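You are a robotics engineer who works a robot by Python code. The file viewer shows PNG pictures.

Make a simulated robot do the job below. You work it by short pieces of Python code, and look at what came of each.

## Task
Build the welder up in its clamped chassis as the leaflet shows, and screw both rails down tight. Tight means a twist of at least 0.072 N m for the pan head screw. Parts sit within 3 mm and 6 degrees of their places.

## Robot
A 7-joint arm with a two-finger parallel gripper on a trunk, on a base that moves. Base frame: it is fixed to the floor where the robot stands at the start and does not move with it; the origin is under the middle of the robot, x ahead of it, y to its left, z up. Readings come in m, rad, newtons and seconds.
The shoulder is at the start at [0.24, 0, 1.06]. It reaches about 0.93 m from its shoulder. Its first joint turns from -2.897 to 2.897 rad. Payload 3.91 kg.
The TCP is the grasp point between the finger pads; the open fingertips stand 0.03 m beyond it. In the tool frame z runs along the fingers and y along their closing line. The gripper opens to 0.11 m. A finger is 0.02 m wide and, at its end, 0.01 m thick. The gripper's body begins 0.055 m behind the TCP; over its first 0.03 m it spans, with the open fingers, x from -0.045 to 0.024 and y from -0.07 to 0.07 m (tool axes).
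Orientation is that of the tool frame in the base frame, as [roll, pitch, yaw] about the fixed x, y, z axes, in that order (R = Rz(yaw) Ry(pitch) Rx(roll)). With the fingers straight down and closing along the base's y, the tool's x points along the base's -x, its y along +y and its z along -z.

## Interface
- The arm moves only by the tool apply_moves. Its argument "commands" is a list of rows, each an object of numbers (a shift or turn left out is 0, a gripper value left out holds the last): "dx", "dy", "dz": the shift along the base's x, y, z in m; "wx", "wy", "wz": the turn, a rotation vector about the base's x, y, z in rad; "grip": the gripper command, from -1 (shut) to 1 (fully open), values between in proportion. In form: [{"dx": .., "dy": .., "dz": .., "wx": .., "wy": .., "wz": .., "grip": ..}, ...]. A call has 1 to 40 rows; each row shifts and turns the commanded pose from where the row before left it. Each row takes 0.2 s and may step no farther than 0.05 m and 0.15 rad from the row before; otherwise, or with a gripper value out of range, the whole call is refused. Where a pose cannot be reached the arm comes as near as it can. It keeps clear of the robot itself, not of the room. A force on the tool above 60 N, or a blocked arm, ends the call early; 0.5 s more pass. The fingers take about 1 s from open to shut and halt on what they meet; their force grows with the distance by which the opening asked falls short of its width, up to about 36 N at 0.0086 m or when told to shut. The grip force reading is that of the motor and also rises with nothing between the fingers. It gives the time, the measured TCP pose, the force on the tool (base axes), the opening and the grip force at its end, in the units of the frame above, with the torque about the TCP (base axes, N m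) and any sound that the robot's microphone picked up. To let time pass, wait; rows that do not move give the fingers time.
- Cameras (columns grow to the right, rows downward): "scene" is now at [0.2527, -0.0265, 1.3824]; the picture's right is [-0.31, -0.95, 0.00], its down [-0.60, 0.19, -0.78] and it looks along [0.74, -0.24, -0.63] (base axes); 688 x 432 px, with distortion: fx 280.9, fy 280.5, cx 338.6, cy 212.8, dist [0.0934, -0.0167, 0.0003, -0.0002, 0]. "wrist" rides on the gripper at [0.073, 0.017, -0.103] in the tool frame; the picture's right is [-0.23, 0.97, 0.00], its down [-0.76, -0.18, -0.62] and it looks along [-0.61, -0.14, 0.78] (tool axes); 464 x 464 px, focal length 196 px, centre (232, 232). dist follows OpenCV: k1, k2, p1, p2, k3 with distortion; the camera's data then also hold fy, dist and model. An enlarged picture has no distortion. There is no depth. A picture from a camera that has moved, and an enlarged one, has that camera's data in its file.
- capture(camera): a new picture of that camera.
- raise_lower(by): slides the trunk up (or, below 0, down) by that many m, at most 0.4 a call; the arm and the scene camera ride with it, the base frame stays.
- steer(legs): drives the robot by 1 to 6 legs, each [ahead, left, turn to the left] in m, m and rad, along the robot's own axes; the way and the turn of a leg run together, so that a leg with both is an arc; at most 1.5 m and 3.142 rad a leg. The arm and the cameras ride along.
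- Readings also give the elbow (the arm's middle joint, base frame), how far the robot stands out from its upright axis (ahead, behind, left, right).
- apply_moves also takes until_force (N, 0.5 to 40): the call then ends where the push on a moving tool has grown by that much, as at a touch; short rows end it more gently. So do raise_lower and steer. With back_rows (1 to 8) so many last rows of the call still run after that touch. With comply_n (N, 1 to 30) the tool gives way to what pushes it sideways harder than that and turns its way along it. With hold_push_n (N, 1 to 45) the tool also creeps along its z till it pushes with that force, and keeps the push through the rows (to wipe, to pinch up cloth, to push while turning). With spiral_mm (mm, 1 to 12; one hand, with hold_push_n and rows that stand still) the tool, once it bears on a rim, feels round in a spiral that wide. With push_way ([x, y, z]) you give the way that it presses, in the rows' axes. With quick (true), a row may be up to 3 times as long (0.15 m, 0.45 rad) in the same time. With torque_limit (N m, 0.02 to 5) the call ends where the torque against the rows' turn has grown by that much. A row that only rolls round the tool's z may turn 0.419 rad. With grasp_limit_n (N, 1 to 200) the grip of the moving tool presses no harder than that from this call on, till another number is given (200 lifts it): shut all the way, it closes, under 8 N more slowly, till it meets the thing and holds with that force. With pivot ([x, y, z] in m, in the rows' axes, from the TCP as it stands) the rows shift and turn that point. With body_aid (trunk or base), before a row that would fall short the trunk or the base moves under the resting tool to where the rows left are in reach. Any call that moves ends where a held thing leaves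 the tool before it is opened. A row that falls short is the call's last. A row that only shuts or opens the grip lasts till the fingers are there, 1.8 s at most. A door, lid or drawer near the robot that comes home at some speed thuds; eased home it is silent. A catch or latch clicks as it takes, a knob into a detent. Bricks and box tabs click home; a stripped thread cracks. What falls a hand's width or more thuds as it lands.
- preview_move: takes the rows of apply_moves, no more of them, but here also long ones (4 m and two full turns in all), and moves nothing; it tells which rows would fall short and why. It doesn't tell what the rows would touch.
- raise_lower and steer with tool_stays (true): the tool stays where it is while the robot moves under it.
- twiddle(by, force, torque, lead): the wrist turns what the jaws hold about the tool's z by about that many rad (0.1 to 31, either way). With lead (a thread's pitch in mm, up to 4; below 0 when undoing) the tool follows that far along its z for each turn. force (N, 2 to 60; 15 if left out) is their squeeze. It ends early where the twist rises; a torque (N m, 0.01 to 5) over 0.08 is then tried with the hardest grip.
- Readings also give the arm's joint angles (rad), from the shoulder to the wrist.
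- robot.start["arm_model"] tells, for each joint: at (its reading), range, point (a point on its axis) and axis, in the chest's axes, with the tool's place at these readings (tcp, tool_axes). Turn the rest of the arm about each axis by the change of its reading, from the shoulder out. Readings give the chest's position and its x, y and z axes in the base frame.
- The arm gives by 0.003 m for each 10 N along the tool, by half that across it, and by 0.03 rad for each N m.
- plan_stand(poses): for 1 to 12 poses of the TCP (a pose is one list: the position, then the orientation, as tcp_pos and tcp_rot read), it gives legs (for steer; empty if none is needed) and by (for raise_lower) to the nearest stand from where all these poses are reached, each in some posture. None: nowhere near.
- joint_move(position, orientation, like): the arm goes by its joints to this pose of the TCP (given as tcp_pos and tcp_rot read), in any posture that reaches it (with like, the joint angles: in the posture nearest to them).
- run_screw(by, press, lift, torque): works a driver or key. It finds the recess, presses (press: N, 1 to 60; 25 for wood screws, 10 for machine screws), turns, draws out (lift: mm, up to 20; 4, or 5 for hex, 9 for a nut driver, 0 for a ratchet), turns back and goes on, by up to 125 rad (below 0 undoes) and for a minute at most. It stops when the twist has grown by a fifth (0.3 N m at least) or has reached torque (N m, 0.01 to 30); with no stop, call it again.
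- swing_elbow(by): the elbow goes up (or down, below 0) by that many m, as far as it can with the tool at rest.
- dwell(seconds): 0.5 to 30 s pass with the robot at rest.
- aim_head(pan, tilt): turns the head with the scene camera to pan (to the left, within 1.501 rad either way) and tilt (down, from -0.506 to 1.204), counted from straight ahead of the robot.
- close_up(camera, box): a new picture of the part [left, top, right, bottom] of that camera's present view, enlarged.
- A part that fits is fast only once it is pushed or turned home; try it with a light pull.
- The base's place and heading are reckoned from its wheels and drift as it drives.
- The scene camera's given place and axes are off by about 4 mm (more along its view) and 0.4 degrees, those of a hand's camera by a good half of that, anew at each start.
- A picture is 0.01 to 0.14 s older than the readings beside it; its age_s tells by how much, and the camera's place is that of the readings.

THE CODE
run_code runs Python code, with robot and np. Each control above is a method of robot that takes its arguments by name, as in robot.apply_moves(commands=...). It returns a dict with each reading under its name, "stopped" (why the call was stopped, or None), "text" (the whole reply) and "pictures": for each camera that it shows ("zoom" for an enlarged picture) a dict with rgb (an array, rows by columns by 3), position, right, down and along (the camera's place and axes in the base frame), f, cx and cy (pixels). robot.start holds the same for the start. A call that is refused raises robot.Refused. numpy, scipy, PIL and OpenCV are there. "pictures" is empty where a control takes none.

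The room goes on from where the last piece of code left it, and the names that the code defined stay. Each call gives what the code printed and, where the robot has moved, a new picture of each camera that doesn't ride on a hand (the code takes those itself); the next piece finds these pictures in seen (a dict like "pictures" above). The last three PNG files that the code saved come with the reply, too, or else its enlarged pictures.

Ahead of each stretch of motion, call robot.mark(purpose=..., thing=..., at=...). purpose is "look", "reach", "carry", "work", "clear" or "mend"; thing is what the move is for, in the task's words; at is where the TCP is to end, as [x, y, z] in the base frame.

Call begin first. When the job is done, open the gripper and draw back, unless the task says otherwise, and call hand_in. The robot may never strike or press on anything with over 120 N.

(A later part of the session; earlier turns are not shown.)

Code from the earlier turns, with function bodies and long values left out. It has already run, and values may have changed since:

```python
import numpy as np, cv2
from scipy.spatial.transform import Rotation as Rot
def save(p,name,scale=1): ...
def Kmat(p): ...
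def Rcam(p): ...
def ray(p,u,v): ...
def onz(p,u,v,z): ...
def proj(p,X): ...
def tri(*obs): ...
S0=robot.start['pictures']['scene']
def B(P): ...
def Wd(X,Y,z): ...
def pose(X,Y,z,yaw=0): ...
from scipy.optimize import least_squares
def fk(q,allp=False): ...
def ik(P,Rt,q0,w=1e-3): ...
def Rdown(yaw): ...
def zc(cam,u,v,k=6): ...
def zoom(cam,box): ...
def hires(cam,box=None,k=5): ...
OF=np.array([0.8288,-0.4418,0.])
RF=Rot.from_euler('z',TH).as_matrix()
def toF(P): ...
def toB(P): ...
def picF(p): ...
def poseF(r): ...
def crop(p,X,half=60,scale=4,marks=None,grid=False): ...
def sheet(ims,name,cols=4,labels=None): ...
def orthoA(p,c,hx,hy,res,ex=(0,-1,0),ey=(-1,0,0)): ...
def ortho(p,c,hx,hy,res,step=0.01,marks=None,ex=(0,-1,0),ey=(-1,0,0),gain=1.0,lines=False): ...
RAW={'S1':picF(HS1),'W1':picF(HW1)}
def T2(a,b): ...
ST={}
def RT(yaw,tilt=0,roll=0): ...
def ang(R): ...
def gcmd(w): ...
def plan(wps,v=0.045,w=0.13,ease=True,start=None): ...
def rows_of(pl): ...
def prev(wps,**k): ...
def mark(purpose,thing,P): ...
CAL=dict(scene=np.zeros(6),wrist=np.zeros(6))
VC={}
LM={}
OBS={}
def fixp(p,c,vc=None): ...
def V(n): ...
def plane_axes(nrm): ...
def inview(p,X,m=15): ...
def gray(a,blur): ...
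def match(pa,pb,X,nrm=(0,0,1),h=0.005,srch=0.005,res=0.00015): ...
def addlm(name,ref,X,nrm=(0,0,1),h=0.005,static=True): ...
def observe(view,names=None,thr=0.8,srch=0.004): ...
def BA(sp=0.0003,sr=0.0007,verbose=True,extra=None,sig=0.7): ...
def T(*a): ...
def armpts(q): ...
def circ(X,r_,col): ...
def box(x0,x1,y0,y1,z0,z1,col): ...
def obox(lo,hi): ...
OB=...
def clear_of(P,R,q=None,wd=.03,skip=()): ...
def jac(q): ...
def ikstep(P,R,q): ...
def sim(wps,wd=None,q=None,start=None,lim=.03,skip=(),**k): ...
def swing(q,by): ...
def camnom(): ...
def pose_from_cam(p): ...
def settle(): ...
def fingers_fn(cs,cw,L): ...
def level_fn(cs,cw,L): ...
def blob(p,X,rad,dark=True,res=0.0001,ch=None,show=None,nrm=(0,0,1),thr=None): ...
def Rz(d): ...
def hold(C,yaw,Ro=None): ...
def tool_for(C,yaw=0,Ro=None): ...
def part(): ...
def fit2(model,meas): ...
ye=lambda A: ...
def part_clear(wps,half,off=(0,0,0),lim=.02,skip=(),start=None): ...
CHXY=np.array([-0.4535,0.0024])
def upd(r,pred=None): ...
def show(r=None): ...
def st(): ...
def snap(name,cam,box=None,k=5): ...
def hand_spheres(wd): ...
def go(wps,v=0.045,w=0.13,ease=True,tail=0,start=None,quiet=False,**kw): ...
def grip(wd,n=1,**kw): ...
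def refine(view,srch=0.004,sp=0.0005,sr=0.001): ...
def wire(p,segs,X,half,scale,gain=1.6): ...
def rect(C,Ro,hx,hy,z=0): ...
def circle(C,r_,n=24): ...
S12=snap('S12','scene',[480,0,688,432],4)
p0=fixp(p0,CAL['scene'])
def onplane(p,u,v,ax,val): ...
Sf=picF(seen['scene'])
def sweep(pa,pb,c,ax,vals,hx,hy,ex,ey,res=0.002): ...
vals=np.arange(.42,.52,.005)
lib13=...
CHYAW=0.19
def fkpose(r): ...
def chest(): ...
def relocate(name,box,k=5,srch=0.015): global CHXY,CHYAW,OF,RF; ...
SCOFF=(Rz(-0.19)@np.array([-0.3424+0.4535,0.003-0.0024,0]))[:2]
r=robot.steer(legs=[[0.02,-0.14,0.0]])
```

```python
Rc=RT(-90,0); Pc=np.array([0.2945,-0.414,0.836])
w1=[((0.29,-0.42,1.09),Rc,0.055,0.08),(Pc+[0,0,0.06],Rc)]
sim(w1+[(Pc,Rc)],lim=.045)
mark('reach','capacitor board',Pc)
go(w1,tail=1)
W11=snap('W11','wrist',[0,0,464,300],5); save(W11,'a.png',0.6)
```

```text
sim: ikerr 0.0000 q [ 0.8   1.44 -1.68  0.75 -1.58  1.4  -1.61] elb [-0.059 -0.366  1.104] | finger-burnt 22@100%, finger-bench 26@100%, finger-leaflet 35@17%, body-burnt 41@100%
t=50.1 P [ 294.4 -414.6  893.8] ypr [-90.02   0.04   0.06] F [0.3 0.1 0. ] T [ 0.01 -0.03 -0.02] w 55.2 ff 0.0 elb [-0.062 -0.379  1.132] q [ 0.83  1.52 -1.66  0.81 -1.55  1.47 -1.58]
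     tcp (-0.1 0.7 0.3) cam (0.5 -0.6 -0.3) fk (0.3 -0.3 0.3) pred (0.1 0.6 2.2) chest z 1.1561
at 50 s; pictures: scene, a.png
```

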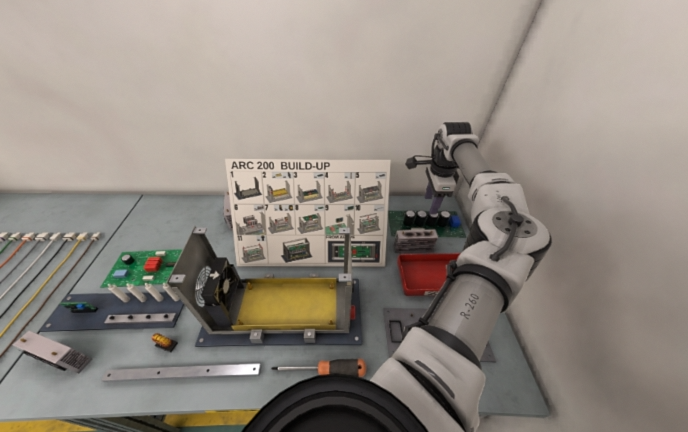

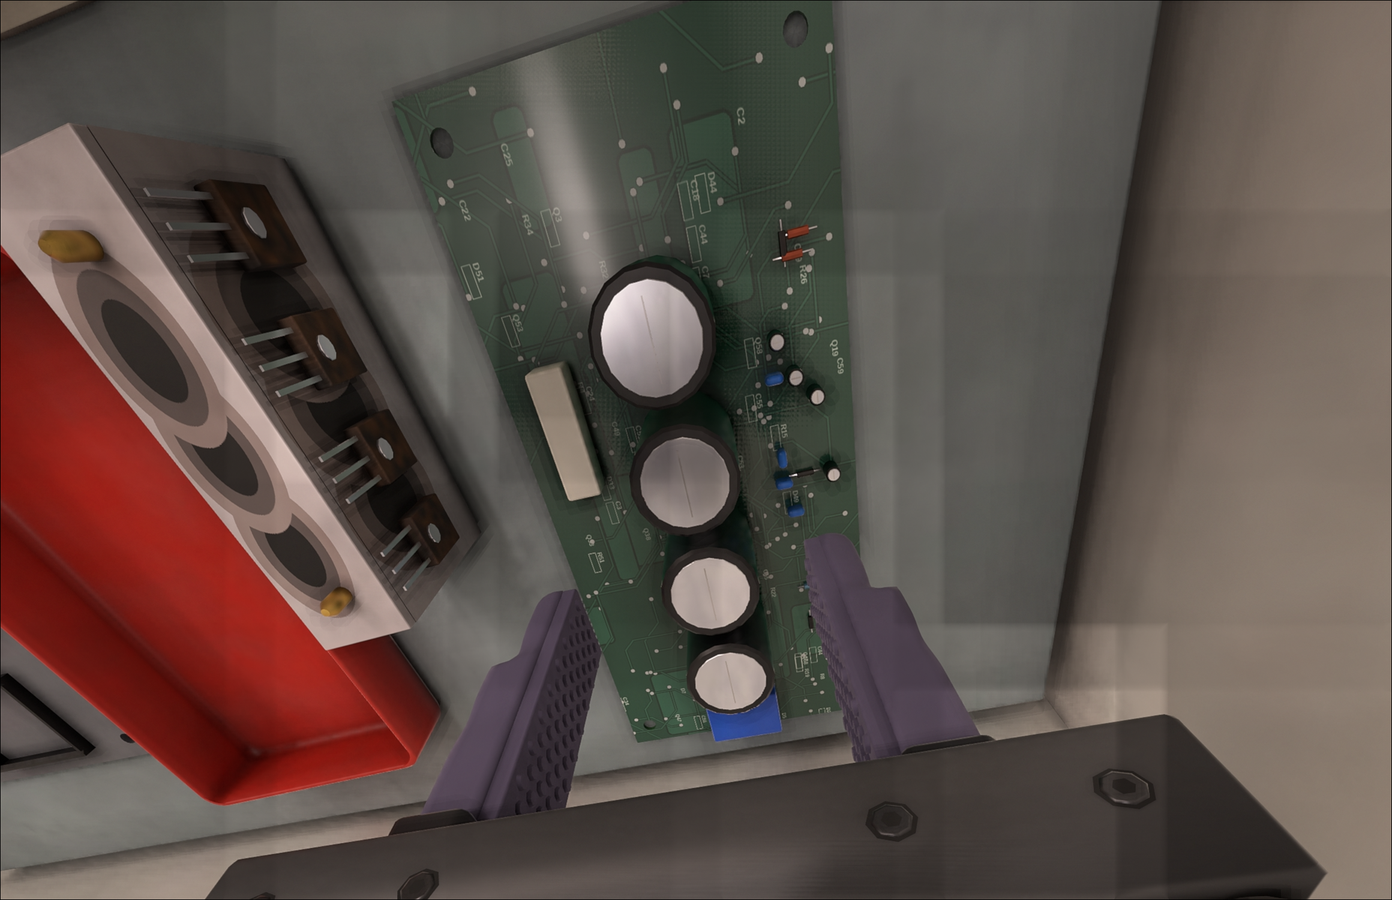

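```python
def pcb_lms(pre,ref,c,hx,hy,n=30,res=0.0003,h=0.005):
    c=np.array(c);A_=orthoA(V(ref),c,hx,hy,res); g=gray(A_,1); green=((A_[...,1].astype(int)>A_[...,0].astype(int)+8)).astype(np.uint8)
    k=int(2*h/res*.85); green=cv2.erode(cv2.morphologyEx(green,cv2.MORPH_CLOSE,np.ones((9,9))),np.ones((k,k)))
    cs=cv2.goodFeaturesToTrack(g,n,0.03,22,mask=green)[:,0]; names=[]
    for i,(x,y) in enumerate(cs): addlm(pre+'%d'%i,ref,c+np.array([-(y-(A_.shape[0]-1)/2)*res,-(x-(A_.shape[1]-1)/2)*res,0]),h=h); names.append(pre+'%d'%i)
    return names
S14=snap('S14','scene',[330,195,480,275],6); print(observe('S14'))
pb=pcb_lms('pb','W11',(0.294,-0.414,0.7816),0.12,0.058)
print(len(pb),[observe(v_,pb,srch=0.003,thr=0.75) for v_ in('S1','S2','S13','S14','W10')])
for n in pb: LM[n]['static']=False
refine('W11')
print(np.round(np.sort([LM[n]['X'][2] for n in pb if sum(k[1]==n for k in OBS)>1])*1e3,1))
sh=[];zb=0.7816
hs=[]
for X in((.248,-.310,zb),(.342,-.310,zb),(.246,-.52,zb)):
    c_,d_=blob(V('W11'),X,0.003,ch=lambda A:A[...,1]-A[...,0],show=sh); print(c_*1e3,d_*1e3); hs.append(c_)
cps=[]
for Y in(-.36,-.396,-.432,-.468):
    a=[blob(V(v_),(0.2945,Y,0.826),0.012,dark=False,res=.0002,show=sh if v_=='W11' else None)[0] for v_ in('W11','S14')]
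    X,e=tri(*[(V(v_),*proj(V(v_),x)) for v_,x in zip(('W11','S14'),a)]); print(X*1e3,e); cps.append(X)
sheet(sh,'a.png',7)
```

```text
6
30 [9, 9, 8, 17, 8]
scene [ 1.89 -2.64 -2.41 -6.33 -0.41 -1.38] +- [0.53 0.7  0.59 0.85 0.69 0.66]
wrist [ 0.53  0.7   3.48  2.07 -3.29 -3.87] +- [0.14 0.27 0.52 0.7  0.73 0.69]
W11 21 med 0.02 >3px: 0 [ 0.14  0.02  0.02 -0.03 -0.01  0.12]
[780.7 780.8 781.1 781.2 781.2 781.2 781.2 781.2 781.3 781.3 781.3 781.4 781.4 781.5 781.5 781.5 781.6 781.6 781.6 781.6 781.6]
[ 249.1014 -310.5598  781.6   ] 5.766337720837965
[ 342.7494 -311.6521  781.6   ] 5.856711819371454
[ 246.5627 -519.3759  781.6   ] 5.074570897353654
[ 295.2609 -361.8309  826.3427] [0.0, 0.0]
[ 294.9266 -397.9078  826.2841] [0.0001, 0.0001]
[ 294.0512 -436.2976  822.3338] [0.0002, 0.0002]
[ 293.9913 -469.7801  826.4146] [0.0, 0.0]
at 50 s; pictures: a.png
```

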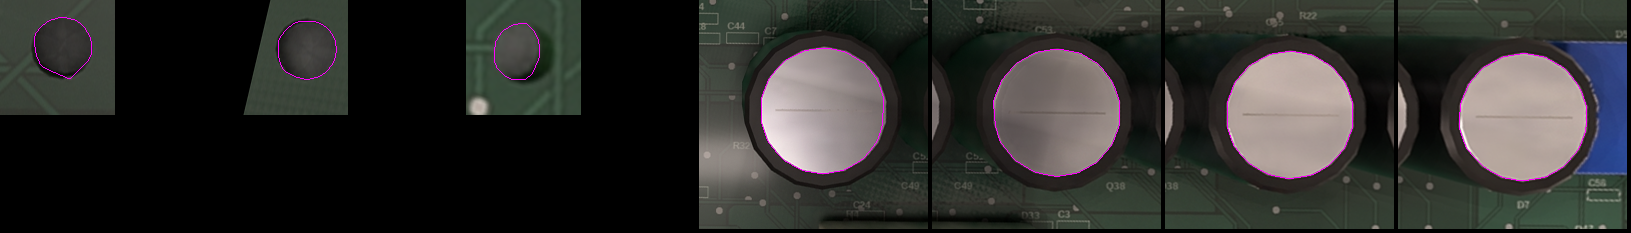

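```python
Rc=RT(-90.68,0); Pc=np.array([0.2946,-0.4158,0.834])
go([(Pc+[0,0,0.03],Rc,0.045,0.01),(Pc,Rc)],v=0.025)
grip(0.0,grasp_limit_n=28)
W12=snap('W12','wrist',[60,0,400,260],5); save(W12,'a.png',0.6)
```

```text
t=51.5 P [ 294.6 -417.6  836.7] ypr [-90.72   0.12   0.09] F [-0.1 -0.8 -0.3] T [ 0.04 -0.03 -0.03] w 45.1 ff 0.1 elb [-0.058 -0.365  1.103] q [ 0.8   1.44 -1.69  0.74 -1.57  1.4  -1.61]
     tcp (0.3 -0.1 -0.1) cam (-0.0 -0.9 0.1) fk (0.4 0.1 1.1) pred (0.0 1.8 -2.7) chest z 1.1561
t=52.6 P [ 294.8 -417.6  836.7] ypr [-90.72   0.13   0.04] F [-0.3  0.1 -0.3] T [-0.02 -0.02 -0.01] w 27.4 ff 24.5 elb [-0.059 -0.367  1.106] q [ 0.8   1.44 -1.69  0.74 -1.57  1.4  -1.61]
     tcp (0.1 0.0 -0.2) cam (-0.1 -0.8 0.0) fk (0.7 0.9 1.1) pred (-0.2 -0.0 -0.0) chest z 1.1561
   > mean force: [-0.02, -0.08, -0.24]
at 53 s; pictures: scene, a.png
```

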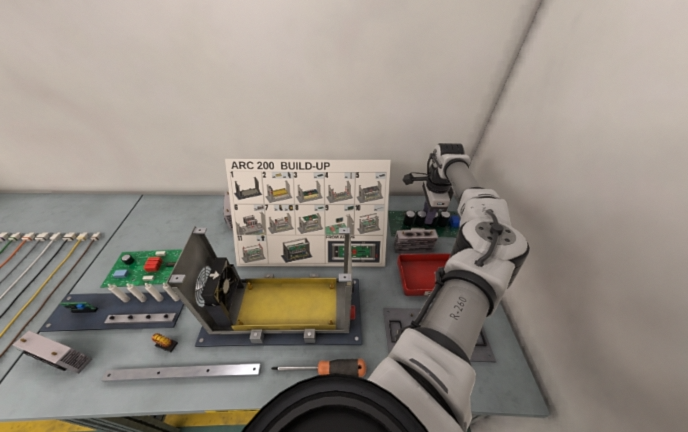

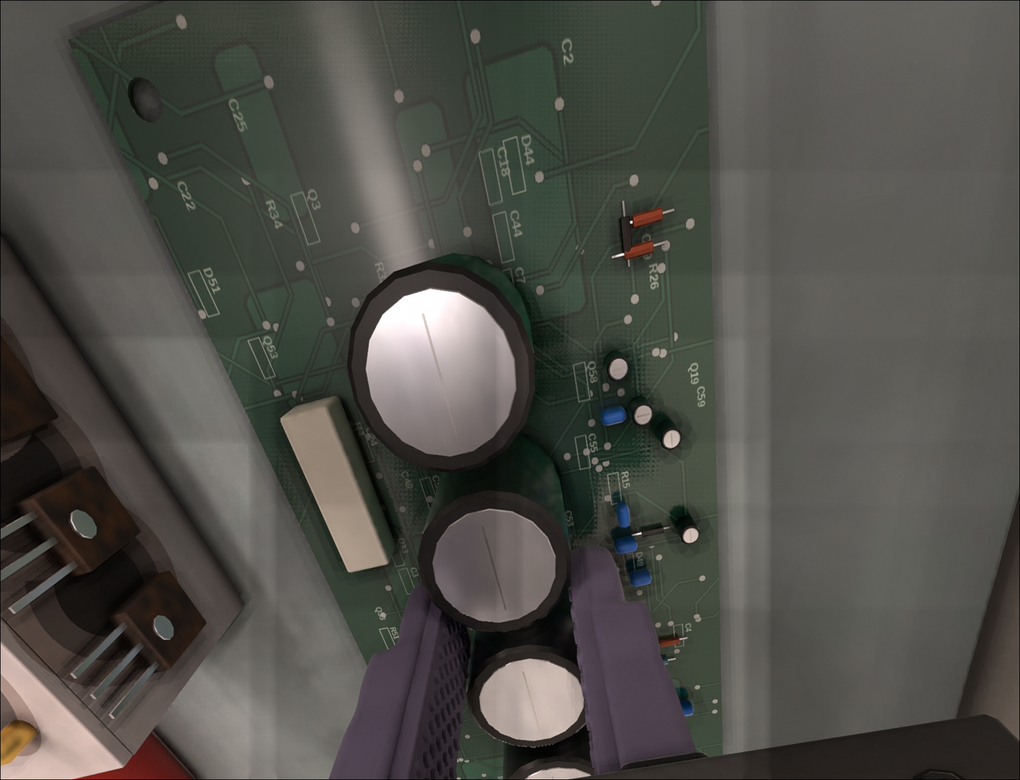

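```python
lib14=r'''
def setobj(names,C,yaw): ST['obj']=dict(names=names,C=np.array(C,float),R=Rz(yaw))
def track(view,srch=0.004,thr=0.75,update=True):
    """pose of the held part from its own landmarks in this view"""
    O=ST['obj'];p=V(view);C,Ro=part();tool=(ST['P'],ST['R'])
    for s in(srch,0.0015):
        M=O['R']@Ro.T;q=dict(p);q['position']=M@(p['position']-C)+O['C']
        for k in('right','down','along'): q[k]=M@p[k]
        X=[];uv=[]
        for n in O['names']:
            L=LM[n]
            if not inview(q,L['X']): continue
            pr=V(L['ref']);o,d=ray(pr,*OBS[(L['ref'],n)]);x=o+d*(O.get('z',L['X'][2])-o[2])/d[2]
            Y,sc=match(pr,q,x,L['nrm'],L['h'],s)
            if Y is not None and sc>thr: X.append(O['R'].T@(x-O['C']));uv.append(proj(q,Y))
        if len(X)<4: print('track: too few',len(X)); return
        X=np.array(X);uv=np.array(uv)
        f=lambda e:np.r_[(proj(p,C+e[:3]+X@(Rot.from_rotvec(e[3:]).as_matrix()@Ro).T)-uv).ravel(),e[:3]/0.004,e[3:]/0.02]
        sol=least_squares(f,np.zeros(6),loss='soft_l1',f_scale=.5,x_scale=[.001]*3+[.01]*3);sol=least_squares(f,sol.x,loss='cauchy',f_scale=.5,x_scale=[.001]*3+[.01]*3);e=sol.x
        C=C+e[:3];Ro=Rot.from_rotvec(e[3:]).as_matrix()@Ro
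    C0,R0=part();print('track',view,len(X),'res %.2f'%np.median(abs(sol.fun)),'moved in hand',np.round((C-C0)*1e3,2),np.round(np.degrees(Rot.from_matrix(Ro@R0.T).as_rotvec()),2))
    if update: hold(C,0,Ro)
    return C,Ro
def resnap(name):
    """give a wrist view the tool pose now held"""
    p=RAW[name];t,Rn=camnom();p['position']=ST['P']+ST['R']@t;R=ST['R']@Rn;p['right'],p['down'],p['along']=R[:,0],R[:,1],R[:,2];p['tcp']=(ST['P'].copy(),ST['R'].copy())
'''
open('lib14.py','w').write(lib14); exec(lib14)
setobj(pb,(0.2946,-0.4157,0.7814),-0.68); ST['obj']['z']=0.7814; hold((0.2946,-0.4157,0.7814),-0.68)
track('W12')
Pa,Ra=tool_for((0.07,-0.37,1.085),0)
w2=[(ST['P']+[0,0,0.12],None,None,0.05),(Pa,Ra)]
sim(w2,lim=.04); part_clear(w2,np.array([.056,.115,.022]),(0,0,.021),lim=.045)
```

```text
track W12 11 res 0.02 moved in hand [ 0.03 -1.    0.33] [ 0.06 -0.02  0.08]
sim: ikerr 0.0000 q [ 1.48  1.86 -1.3   1.8  -1.22  1.76 -1.18] elb [-0.267 -0.474  1.267] | elbow-wallRight 24@100%, finger-bench 27@0%, upper-wallRight 34@100%, finger-burnt 36@0%
part: bench 0.6@0%, burnt 8.6@0%, leaflet 10.2@62%, wallRight 25.7@0%
at 53 s; pictures: none, as the robot has not moved
```

```python
Pa,Ra=tool_for((0.24,-0.412,1.08),0)
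w2=[(ST['P']+[0.002,0,0.15],None,None,0.06),(Pa,Ra)]
sim(w2,lim=.04); part_clear(w2,np.array([.056,.115,.022]),(0,0,.021),lim=.045)
mark('carry','capacitor board',(0.0005,-0.0142,0.872))
go(w2,v=0.04)
r=robot.steer(legs=[[0.0,0.16,0.0]]); ST['r']=r; print(r['stopped'])
relocate('S15',[100,150,440,390])
```

```text
sim: ikerr 0.0000 q [ 0.99  1.85 -1.48  1.02 -1.37  1.79 -1.5 ] elb [-0.112 -0.404  1.257] | finger-bench 27@0%, finger-burnt 36@0%
part: bench 0.6@0%, burnt 8.6@0%, wallRight 25.7@0%, leaflet 28.8@87%
t=55.0 P [ 241.3 -410.7 1137. ] ypr [-90.27   0.06  -0.16] F [-0.5  1.2 -3.5] T [0.01 0.   0.  ] w 26.5 ff 21.2 elb [-0.109 -0.403  1.257] q [ 0.98  1.85 -1.49  1.02 -1.37  1.78 -1.49]
     tcp (0.6 0.5 -1.1) cam (0.0 -0.0 0.4) fk (-0.5 0.4 0.9) pred - chest z 1.1560
None
relocate 93 shift [ 0.16  0.86 -0.09] yaw -0.003 med res 0.06
relocate 93 shift [-0.    0.01 -0.09] yaw -0.001 med res 0.05
chest [-0.4327  0.0241] [-0.4336  0.0245  1.1551] yaw 0.23
t=57.1 P [ 240.4 -249.5 1135.6] ypr [-90.41   0.1   -0.07] F [-0.4 -0.  -2.7] T [-0.01 -0.    0.02] w 26.5 ff 22.1 elb [-0.113 -0.244  1.257] q [ 0.98  1.85 -1.49  1.02 -1.37  1.78 -1.49]
     tcp (0.0 0.0 0.0) cam (-0.1 0.6 0.1) fk (0.2 -0.5 0.3) pred - chest z 1.1551
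at 57 s; pictures: scene, 491_zoom.png, 492_zoom.png, 493_zoom.png
```

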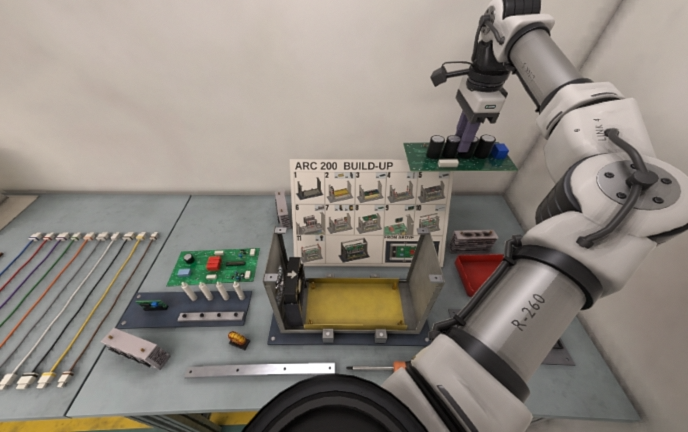

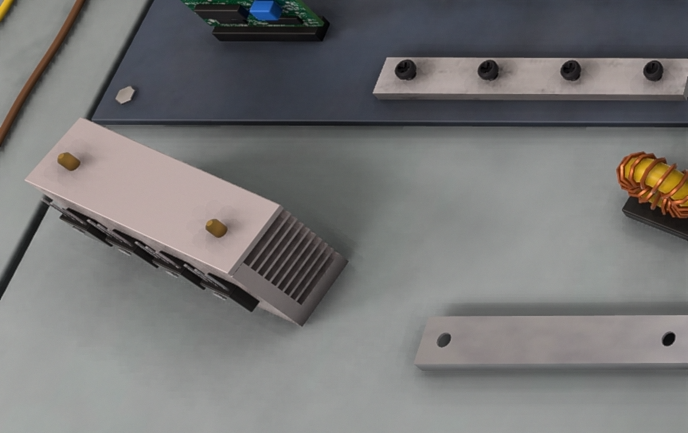

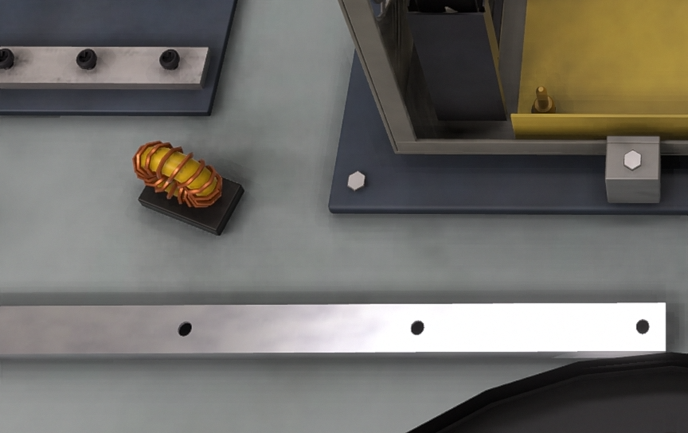

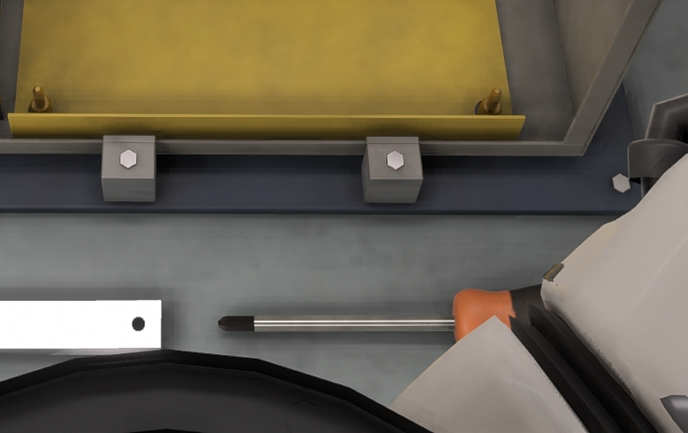

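```python
W13=snap('W13','wrist',[60,0,400,260],5); track('W13',srch=0.006); st()
S16=snap('S16','scene',[395,115,525,180],6); print(observe('S16')); track('S16',update=False)
save(S16,'a.png',1.5)
s_=open('lib12.py').read().replace("np.linalg.norm(r['contact_force'])<2.5","np.linalg.norm(np.array(r['contact_force'])+[0,0,ST.get('load',0)])<2.5"); open('lib12.py','w').write(s_); exec(s_)
ST['load']=3.0
def chassis_centre(): return np.mean([LM[n]['X'] for n in('stFL','stFR','stBL','stBR')],0)
for n in('stFL','stFR','stBL','stBR'): print(n,LM[n]['X']*1e3)
print(fit2([(-.047,.105),(-.047,-.105),(.047,.105),(.047,-.105)],[LM[n]['X'] for n in('stFL','stFR','stBL','stBR')]))
```

```text
track W13 12 res 0.03 moved in hand [-0.03 -0.56 -0.17] [-0.03  0.08 -0.05]
     part [ 240.32 -249.23 1080.42] rot [-0.01 -0.05 -0.35]
0
track S16 19 res 0.03 moved in hand [ 0.1  -0.21 -0.45] [-0.04  0.19  0.03]
stFL [-46.8176  90.3836 830.3055]
stFR [ -46.5501 -119.3385  830.0696]
stBL [ 47.3064  90.353  829.7314]
stBR [  47.2676 -119.0213  830.3769]
(array([ 0.0003, -0.0144]), np.float64(0.0406393864768358), array([[-0.    , -0.0002],
       [ 0.0001,  0.0001],
       [ 0.0001, -0.0003],
       [-0.0001,  0.0004]]))
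at 57 s; pictures: a.png
```

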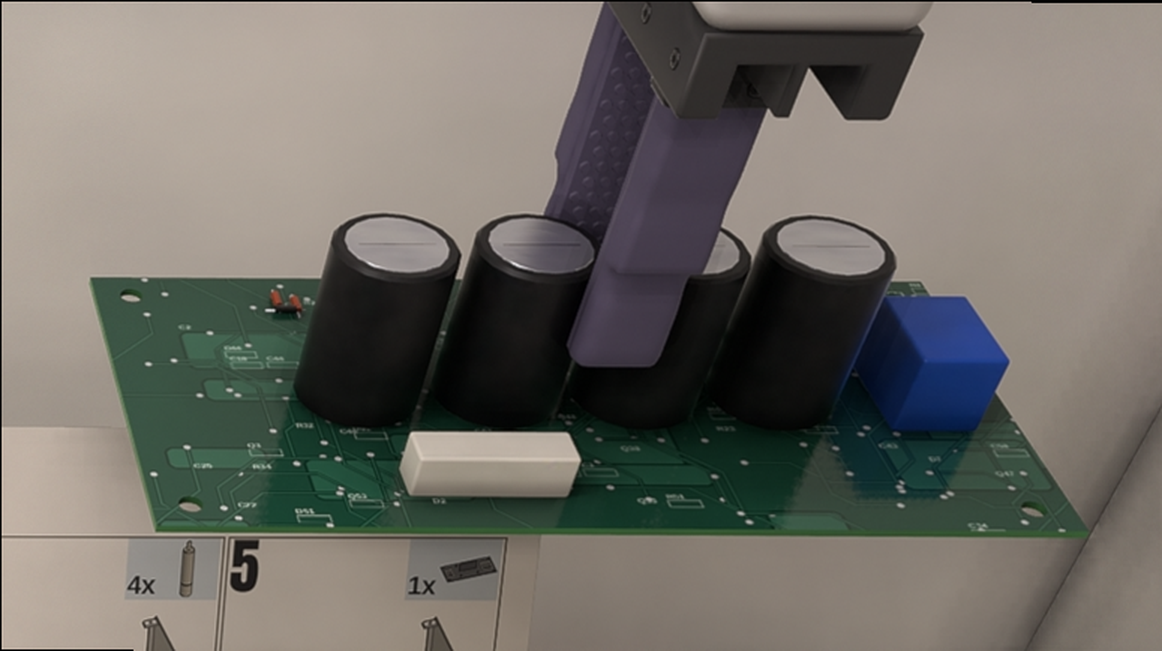

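```python
CH=chassis_centre()[:2]
Ph,Rh=tool_for((*CH,0.837),0.04)
wps=[(Ph+[0.005,0.012,0.255],Rh,None,0.04),(Ph+[0,0.011,0.145],Rh,None,0.015),(Ph+[0,-0.004,0.115],Rh,None,0.015),(Ph+[0,-0.002,0.025],Rh,None,0.015),(Ph,Rh)]
sim(wps+[(Ph-[0,0,0.02],Rh)],lim=.035); part_clear(wps,np.array([.056,.115,.011]),(0,0,.009),lim=.03)
go(wps,v=0.035,tail=2); st()
W14=snap('W14','wrist',[60,0,400,260],5)
S17=snap('S17','scene',[270,250,440,345],6); observe('S17'); refine('W14'); track('W14'); st(); track('S17',update=False)
save(W14,'a.png',0.6); save(S17,'b.png',1.2)
```

```text
sim: ikerr 0.0000 q [ 1.26  1.66 -1.86  2.34 -1.71  1.3  -0.47] elb [-0.189 -0.306  1.178] | 
part: holder 7.4@100%, fan 10.4@100%, flBR 17.7@82%, flFR 18.5@82%, tabFR 18.7@71%, tabBR 18.8@71%, tabBL 22.5@67%, tabFL 22.5@67%, wallR 26.4@82%
t=61.5 P [  0.1 -14.4 892.2] ypr [-89.84  -0.13  -0.27] F [ 0.6  0.1 -3.3] T [0.02 0.02 0.04] w 26.5 ff 22.1 elb [-0.193 -0.304  1.189] q [ 1.27  1.68 -1.8   2.36 -1.66  1.32 -0.48]
     tcp (0.2 0.7 0.5) cam (-0.2 0.4 0.0) fk (-0.2 -0.6 -0.2) pred (0.4 -0.4 -0.0) chest z 1.1547
   > mean force: [0.02, 0.0, -3.53]
     part [  0.18 -14.28 837.03] rot [-0.24 -0.24  0.22]
scene pose glitch? [-0.      0.0011]
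scene [ 2.11 -2.5  -2.32 -6.08 -0.69 -1.65] +- [0.51 0.67 0.57 0.81 0.67 0.62]
wrist [ 0.52  0.64  3.44  2.14 -3.11 -4.01] +- [0.13 0.27 0.51 0.69 0.71 0.67]
W14 4 med 0.43 >3px: 0 [-0.73  0.7   0.68  0.67  0.83 -0.24]
tool now [ -0.7 -13.7 892.9] [-89.86  -0.09  -0.22]
track W14 11 res 0.04 moved in hand [-0.18  0.04  0.01] [ 0.02 -0.03 -0.03]
     part [ -0.78 -13.5  837.72] rot [-0.18 -0.23  0.18]
track S17 25 res 0.03 moved in hand [ 0.31  0.02 -0.23] [-0.04  0.24 -0.05]
at 62 s; pictures: scene, a.png, b.png
```

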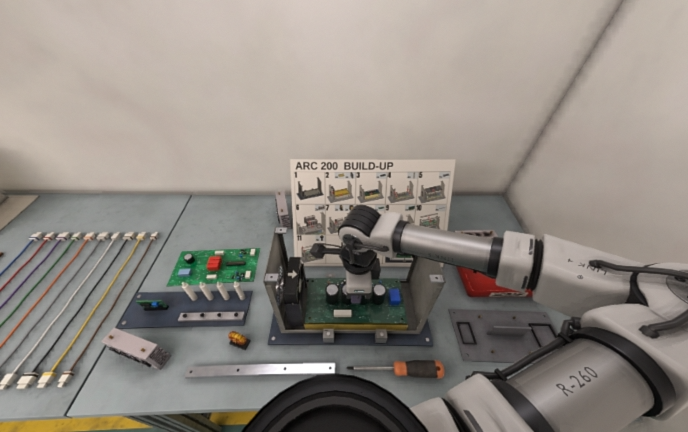

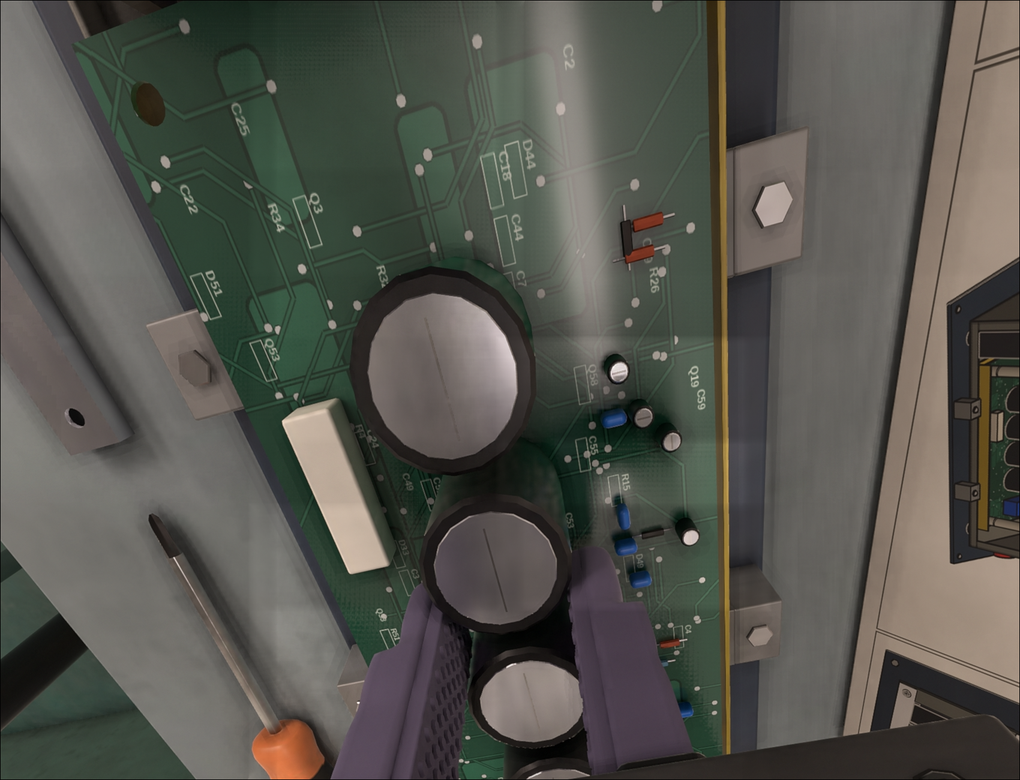

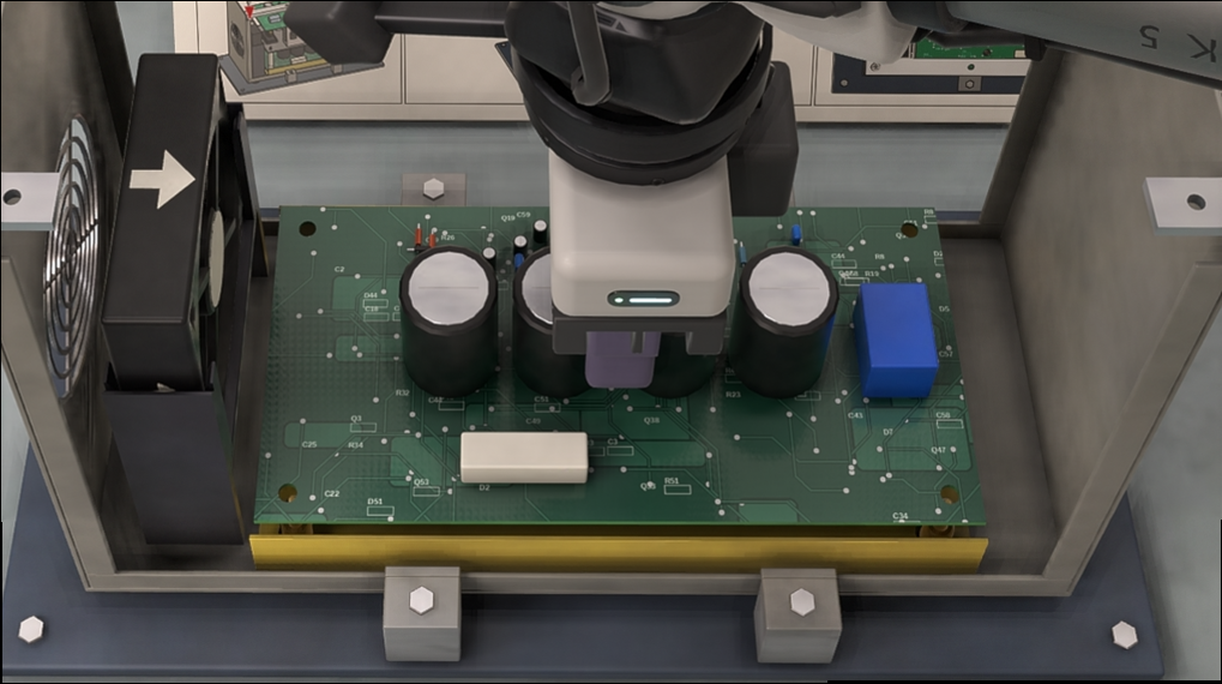

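```python
P1,Rd=tool_for((*CH,0.835),0.04); Pd,_=tool_for((*CH,0.8125),0.04)
go([(P1,Rd,None,0.001),(Pd,Rd)],v=0.0025,until_force=7); st()
S18=snap('S18','scene',[270,250,440,345],6); observe('S18'); BA(sp=.0005,sr=.001,verbose=False); print(track('S18',update=False)[0]*1e3); save(S18,'a.png',1.2)
```

```text
t=64.7 P [  0.9 -15.  869.7] ypr [-89.96   0.14   0.13] F [-0.3  0.6 -2.7] T [-0.04 -0.02  0.05] w 26.6 ff 22.1 elb [-0.19  -0.307  1.175] q [ 1.26  1.66 -1.86  2.34 -1.71  1.3  -0.48]
     tcp (0.0 0.0 -0.0) cam (-0.8 0.2 0.4) fk (0.9 -1.1 0.4) pred - chest z 1.1547
   > stopped in row 13: the force on the tool changed by as much as was asked; the commanded pose now lies on the row's line, as far along as the tool got
     part [  0.48 -14.61 814.56] rot [0.05 0.12 0.08]
scene pose glitch? [-0.0003  0.0012]
track S18 18 res 0.03 moved in hand [ 0.45 -0.28  0.92] [-0.09  0.13 -0.03]
[  0.9257 -14.8953 815.4815]
at 65 s; pictures: scene, a.png
```

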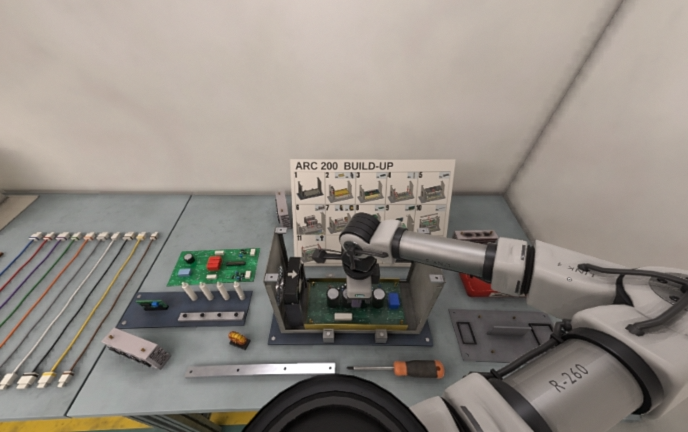

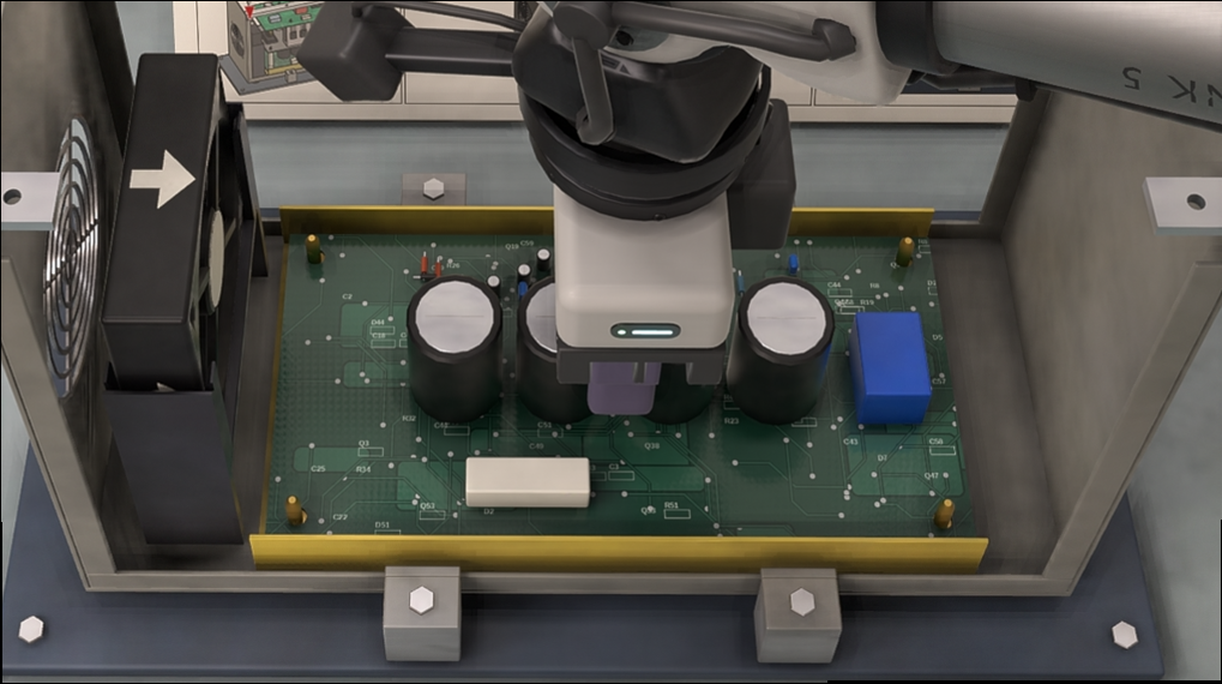

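```python
for v_ in RAW:
    if v_ in VC: print(v_,np.round(VC[v_]*1e3,2),np.round(RAW[v_]['position'][:2]*1e3,1) if v_[0]=='S' else '')
S19=snap('S19','scene',[110,240,290,380],6); observe('S19'); BA(sp=.0007,sr=.001,verbose=False)
sp0=[(0.028,0.389),(0.028,0.350),(0.028,0.311),(0.028,0.272)]
ims=[]
for v_ in('S19','W2','W1'):
    for x,y in sp0: ims.append(crop(V(v_),(x,y,0.86),45,3.6,[(x,y,0.865)],10))
sheet(ims,'a.png',4)
crop(V('S19'),(0.028,0.33,0.82),190,3,None,20).save('b.png')
```

```text
S1 [-0.03 -0.06  0.09 -0.01  0.08  0.02] [-342.4    3. ]
W1 [-0.21 -0.55 -0.48 -1.15 -0.   -0.59] 
S2 [ 0.    0.01  0.03  0.01 -0.03 -0.06] [-342.4    3. ]
W2 [-0.18 -0.05  0.17  0.08 -0.02  1.03] 
S3 [ 0.04  0.04 -0.13 -0.1  -0.08  0.03] [-342.5    3.1]
W3 [ 0.69  0.16 -0.25 -0.04 -0.12  0.04] 
W5 [-0.06 -0.54  0.71  0.26  0.02 -0.26] 
S5 [-0.02  0.03  0.03 -0.06 -0.05  0.08] [-342.3    3.1]
S7 [ 0.04 -0.1   0.07  0.05  0.03 -0.01] [-342.6    3.1]
W7 [-0.28 -0.23 -0.62 -0.13 -0.35  0.06] 
S8 [-0.03  0.02  0.03 -0.    0.04  0.03] [-342.5    3. ]
W8 [-0.26 -0.18 -0.14 -0.18  0.24 -0.35] 
W9 [ 0.6   0.28 -0.09 -0.37 -1.24 -0.95] 
S9 [-0.01  0.04  0.09 -0.06  0.05 -0.13] [-342.4    3. ]
S10 [-0.01  0.01  0.02  0.05  0.05 -0.11] [-342.4    3. ]
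W10 [ 0.06  0.45 -0.08  0.11 -0.02  0.68] 
S13 [ 0.06  0.06 -0.01 -0.09  0.1  -0.09] [-321.5 -135.9]
W11 [ 0.35 -0.04  0.05 -0.06 -0.09  0.1 ] 
S14 [-0.03  0.04  0.01 -0.03 -0.06 -0.12] [-321.2 -136.6]
S15 [ 0.   -0.15 -0.13  0.19 -0.02  0.05] [-321.6   24.8]
W14 [-0.73  0.71  0.68  0.69  0.84 -0.26] 
S17 [-0.01  0.03 -0.03  0.04  0.03  0.18] [-321.7   26. ]
S18 [ 0.02 -0.   -0.04  0.01 -0.04  0.16] [-321.9   26. ]
scene pose glitch? [-0.0003  0.0012]
at 65 s; pictures: a.png, b.png
```

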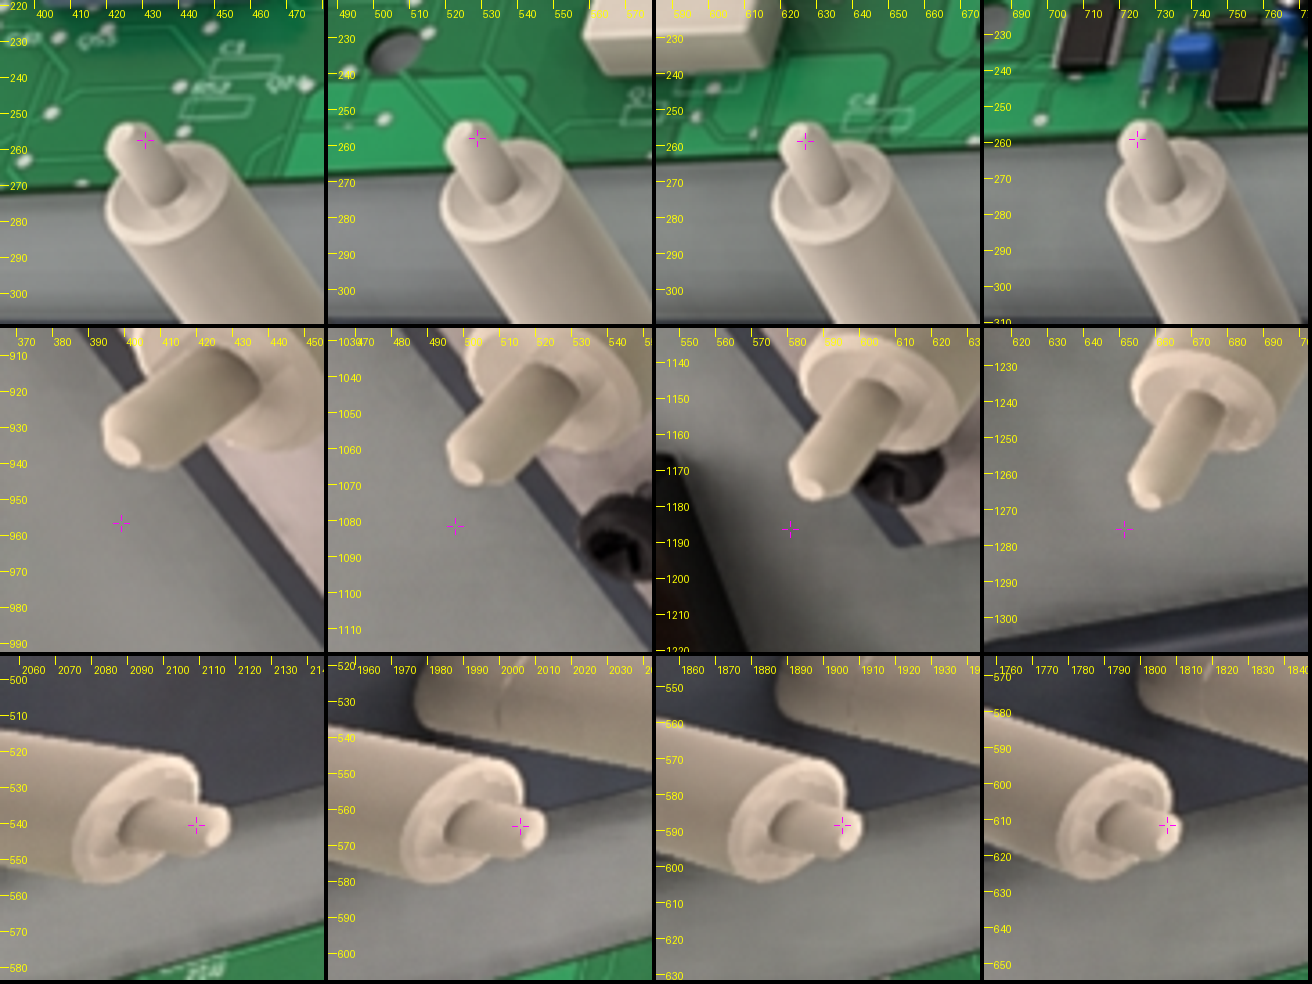

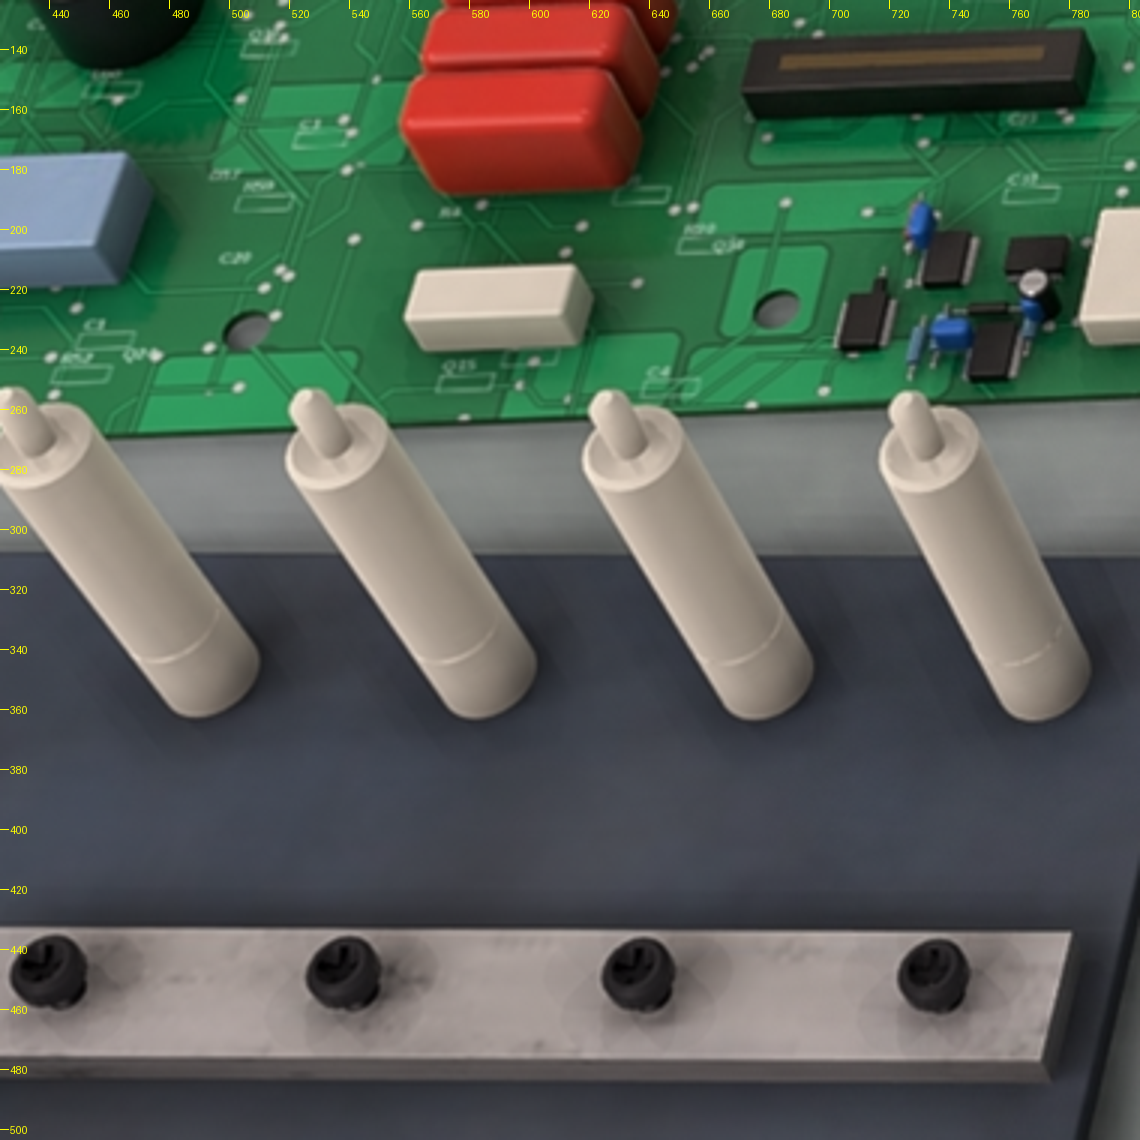

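```python
s_=open('lib11.py').read(); i=s_.index('def upd'); j=s_.index('def show'); u_=s_[i:j]
u_=u_.replace("    Pk,Rk=fkpose(r)","    sc=picF(robot.capture(camera='scene')['pictures']['scene'])['position']\n    if ST.get('headfixed',True): CHXY[:]=sc[:2]-(Rz(CHYAW)@np.array([*SCOFF,0]))[:2]; ST['scxy']=sc[:2]\n    Pk,Rk=fkpose(r)")
open('lib15.py','w').write(u_); exec(u_)
SP=[]
for a,b,c in zip(((424,255.5),(524,255),(625.5,255.5),(725,255.5)),((398,936.5),(491.5,1066.5),(586,1175.5),(658,1267.5)),((2115,541),(2009,565),(1907.5,590),(1808,615.5))):
    X,e=T('S19',*a,'W2',*b,'W1',*c); print(X,e); SP.append(X/1e3)
print('shoulder',T('S19',635,272.5,'W1',1892,587,'W2',603,1148.5))
print('foot',onz(V('S19'),677.5,348,0.786)*1e3,'kit plate z',LM['kitB']['X'][2]-0.002)
for v_,uv in(('S19',(736,448)),('S19',(440,446))): print(onz(V(v_),*uv,0.80))
```

```text
[ 29.7 393.2 863. ] [0.4 0.1 0.4]
[ 29.1 353.3 863.7] [1.  1.2 0.9]
[ 29.9 313.1 863. ] [0.6 0.2 0.6]
[ 30.4 273.3 863.3] [0.3 0.1 0.3]
shoulder (array([ 30.1, 313.5, 850.5]), array([0.7, 0.4, 0.3]))
foot [ 30.5428 313.8784 786.    ] kit plate z 0.7847083411554866
[-0.0202  0.2722  0.8   ]
[-0.0201  0.3923  0.8   ]
at 65 s; pictures: none, as the robot has not moved
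```

```python
OB['caps']=obox((-.015,-.084,.815),(.016,.055,.861)); OB['relay']=obox((-.016,-.122,.815),(.016,-.095,.84))
OB['flBL']=obox((.064,.148,.79),(.067,.158,1.012));OB['flFL']=obox((-.066,.148,.79),(-.063,.158,1.012));OB['flFR']=obox((-.066,-.161,.79),(-.063,-.150,1.012));OB['flBR']=obox((.064,-.161,.79),(.067,-.150,1.012))
def tcp_from_tip(tip,R): return np.array(tip)-0.03*R[:,2]
q=np.array(ST['r']['joint angles']); start=(ST['P'],ST['R'])
for Y,stud,tilt in((.3933,'stBL',26),(.3533,'stFL',26),(.3133,'stBR',-16),(.2733,'stFR',-16)):
    R=RT(-90,tilt); Pg=tcp_from_tip((0.030,Y,0.832),R); sx,sy=LM[stud]['X'][:2]; Pp=tcp_from_tip((sx,sy,0.862),R); s=np.sign(sy)
    print(stud)
    q=sim([((start[0][0],start[0][1]*0.5,1.10),start[1]),((0.03,Y-0.03,1.10),R),(Pg,R)],q=q,start=start,wd=.03,lim=.03)
    q=sim([(Pg+[0,0,.29],R),((sx,sy*0.6,1.15),R),((sx,sy*0.6,0.98),R),(Pp+[0,0,0.02],R),(Pp,R)],q=q,start=(Pg,R),wd=.02,lim=.03)
    start=(Pp+[0,-s*0.03,0.04],R)
```

```text
stBL
sim: ikerr 0.0000 q [ 0.29  1.66 -1.93  1.95 -1.67  0.75  0.11] elb [ 0.021 -0.047  1.174] | finger-caps -1@0%, forearm-wallL 29@100%
sim: ikerr 0.0000 q [ 1.22  1.41 -1.73  2.2  -1.53  1.16 -0.63] elb [-0.177 -0.296  1.092] | finger-holder 10@100%, camera-tabBL 11@100%, finger-fan 13@100%, forearm-wallR 15@100%, forearm-tabFR 19@100%, finger-caps 26@100%, camera-flBL 27@100%, forearm-wallL 29@0%
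stFL
sim: ikerr 0.0000 q [ 0.42  1.62 -1.91  2.02 -1.7   0.79  0.06] elb [ 0.01  -0.091  1.161] | forearm-wallL 12@100%, forearm-tabBL 18@100%
sim: ikerr 0.0000 q [ 1.42  1.33 -1.78  2.48 -1.66  1.24 -0.52] elb [-0.246 -0.314  1.061] | finger-holder 10@100%, forearm-wallL 12@0%, finger-fan 13@100%, camera-tabFL 16@100%, forearm-tabBL 18@0%, finger-caps 26@100%
stBR
sim: ikerr 0.0000 q [ 0.01  1.78 -2.01  1.75 -1.4   1.38  0.08] elb [0.023 0.052 1.215] | 
sim: ikerr 0.0000 q [ 1.26  1.7  -1.83  2.18 -1.79  1.51 -0.63] elb [-0.191 -0.306  1.192] | box-flBR 12@100%, box-tabBR 13@97%, box-wallR 21@100%, flange-tabBR 22@97%, finger-flBR 22@100%, finger-relay 25@100%, finger-caps 28@100%
stFR
sim: ikerr 0.0000 q [ 0.15  1.72 -1.95  1.85 -1.5   1.45  0.09] elb [0.026 0.004 1.196] | 
sim: ikerr 0.0000 q [ 1.5   1.55 -1.8   2.47 -1.92  1.68 -0.59] elb [-0.273 -0.332  1.139] | box-flFR 12@100%, box-tabFR 12@97%, box-wallR 21@100%, finger-flFR 22@100%, flange-tabFR 22@97%, finger-relay 24@100%, finger-caps 28@100%
at 65 s; pictures: none, as the robot has not moved
```

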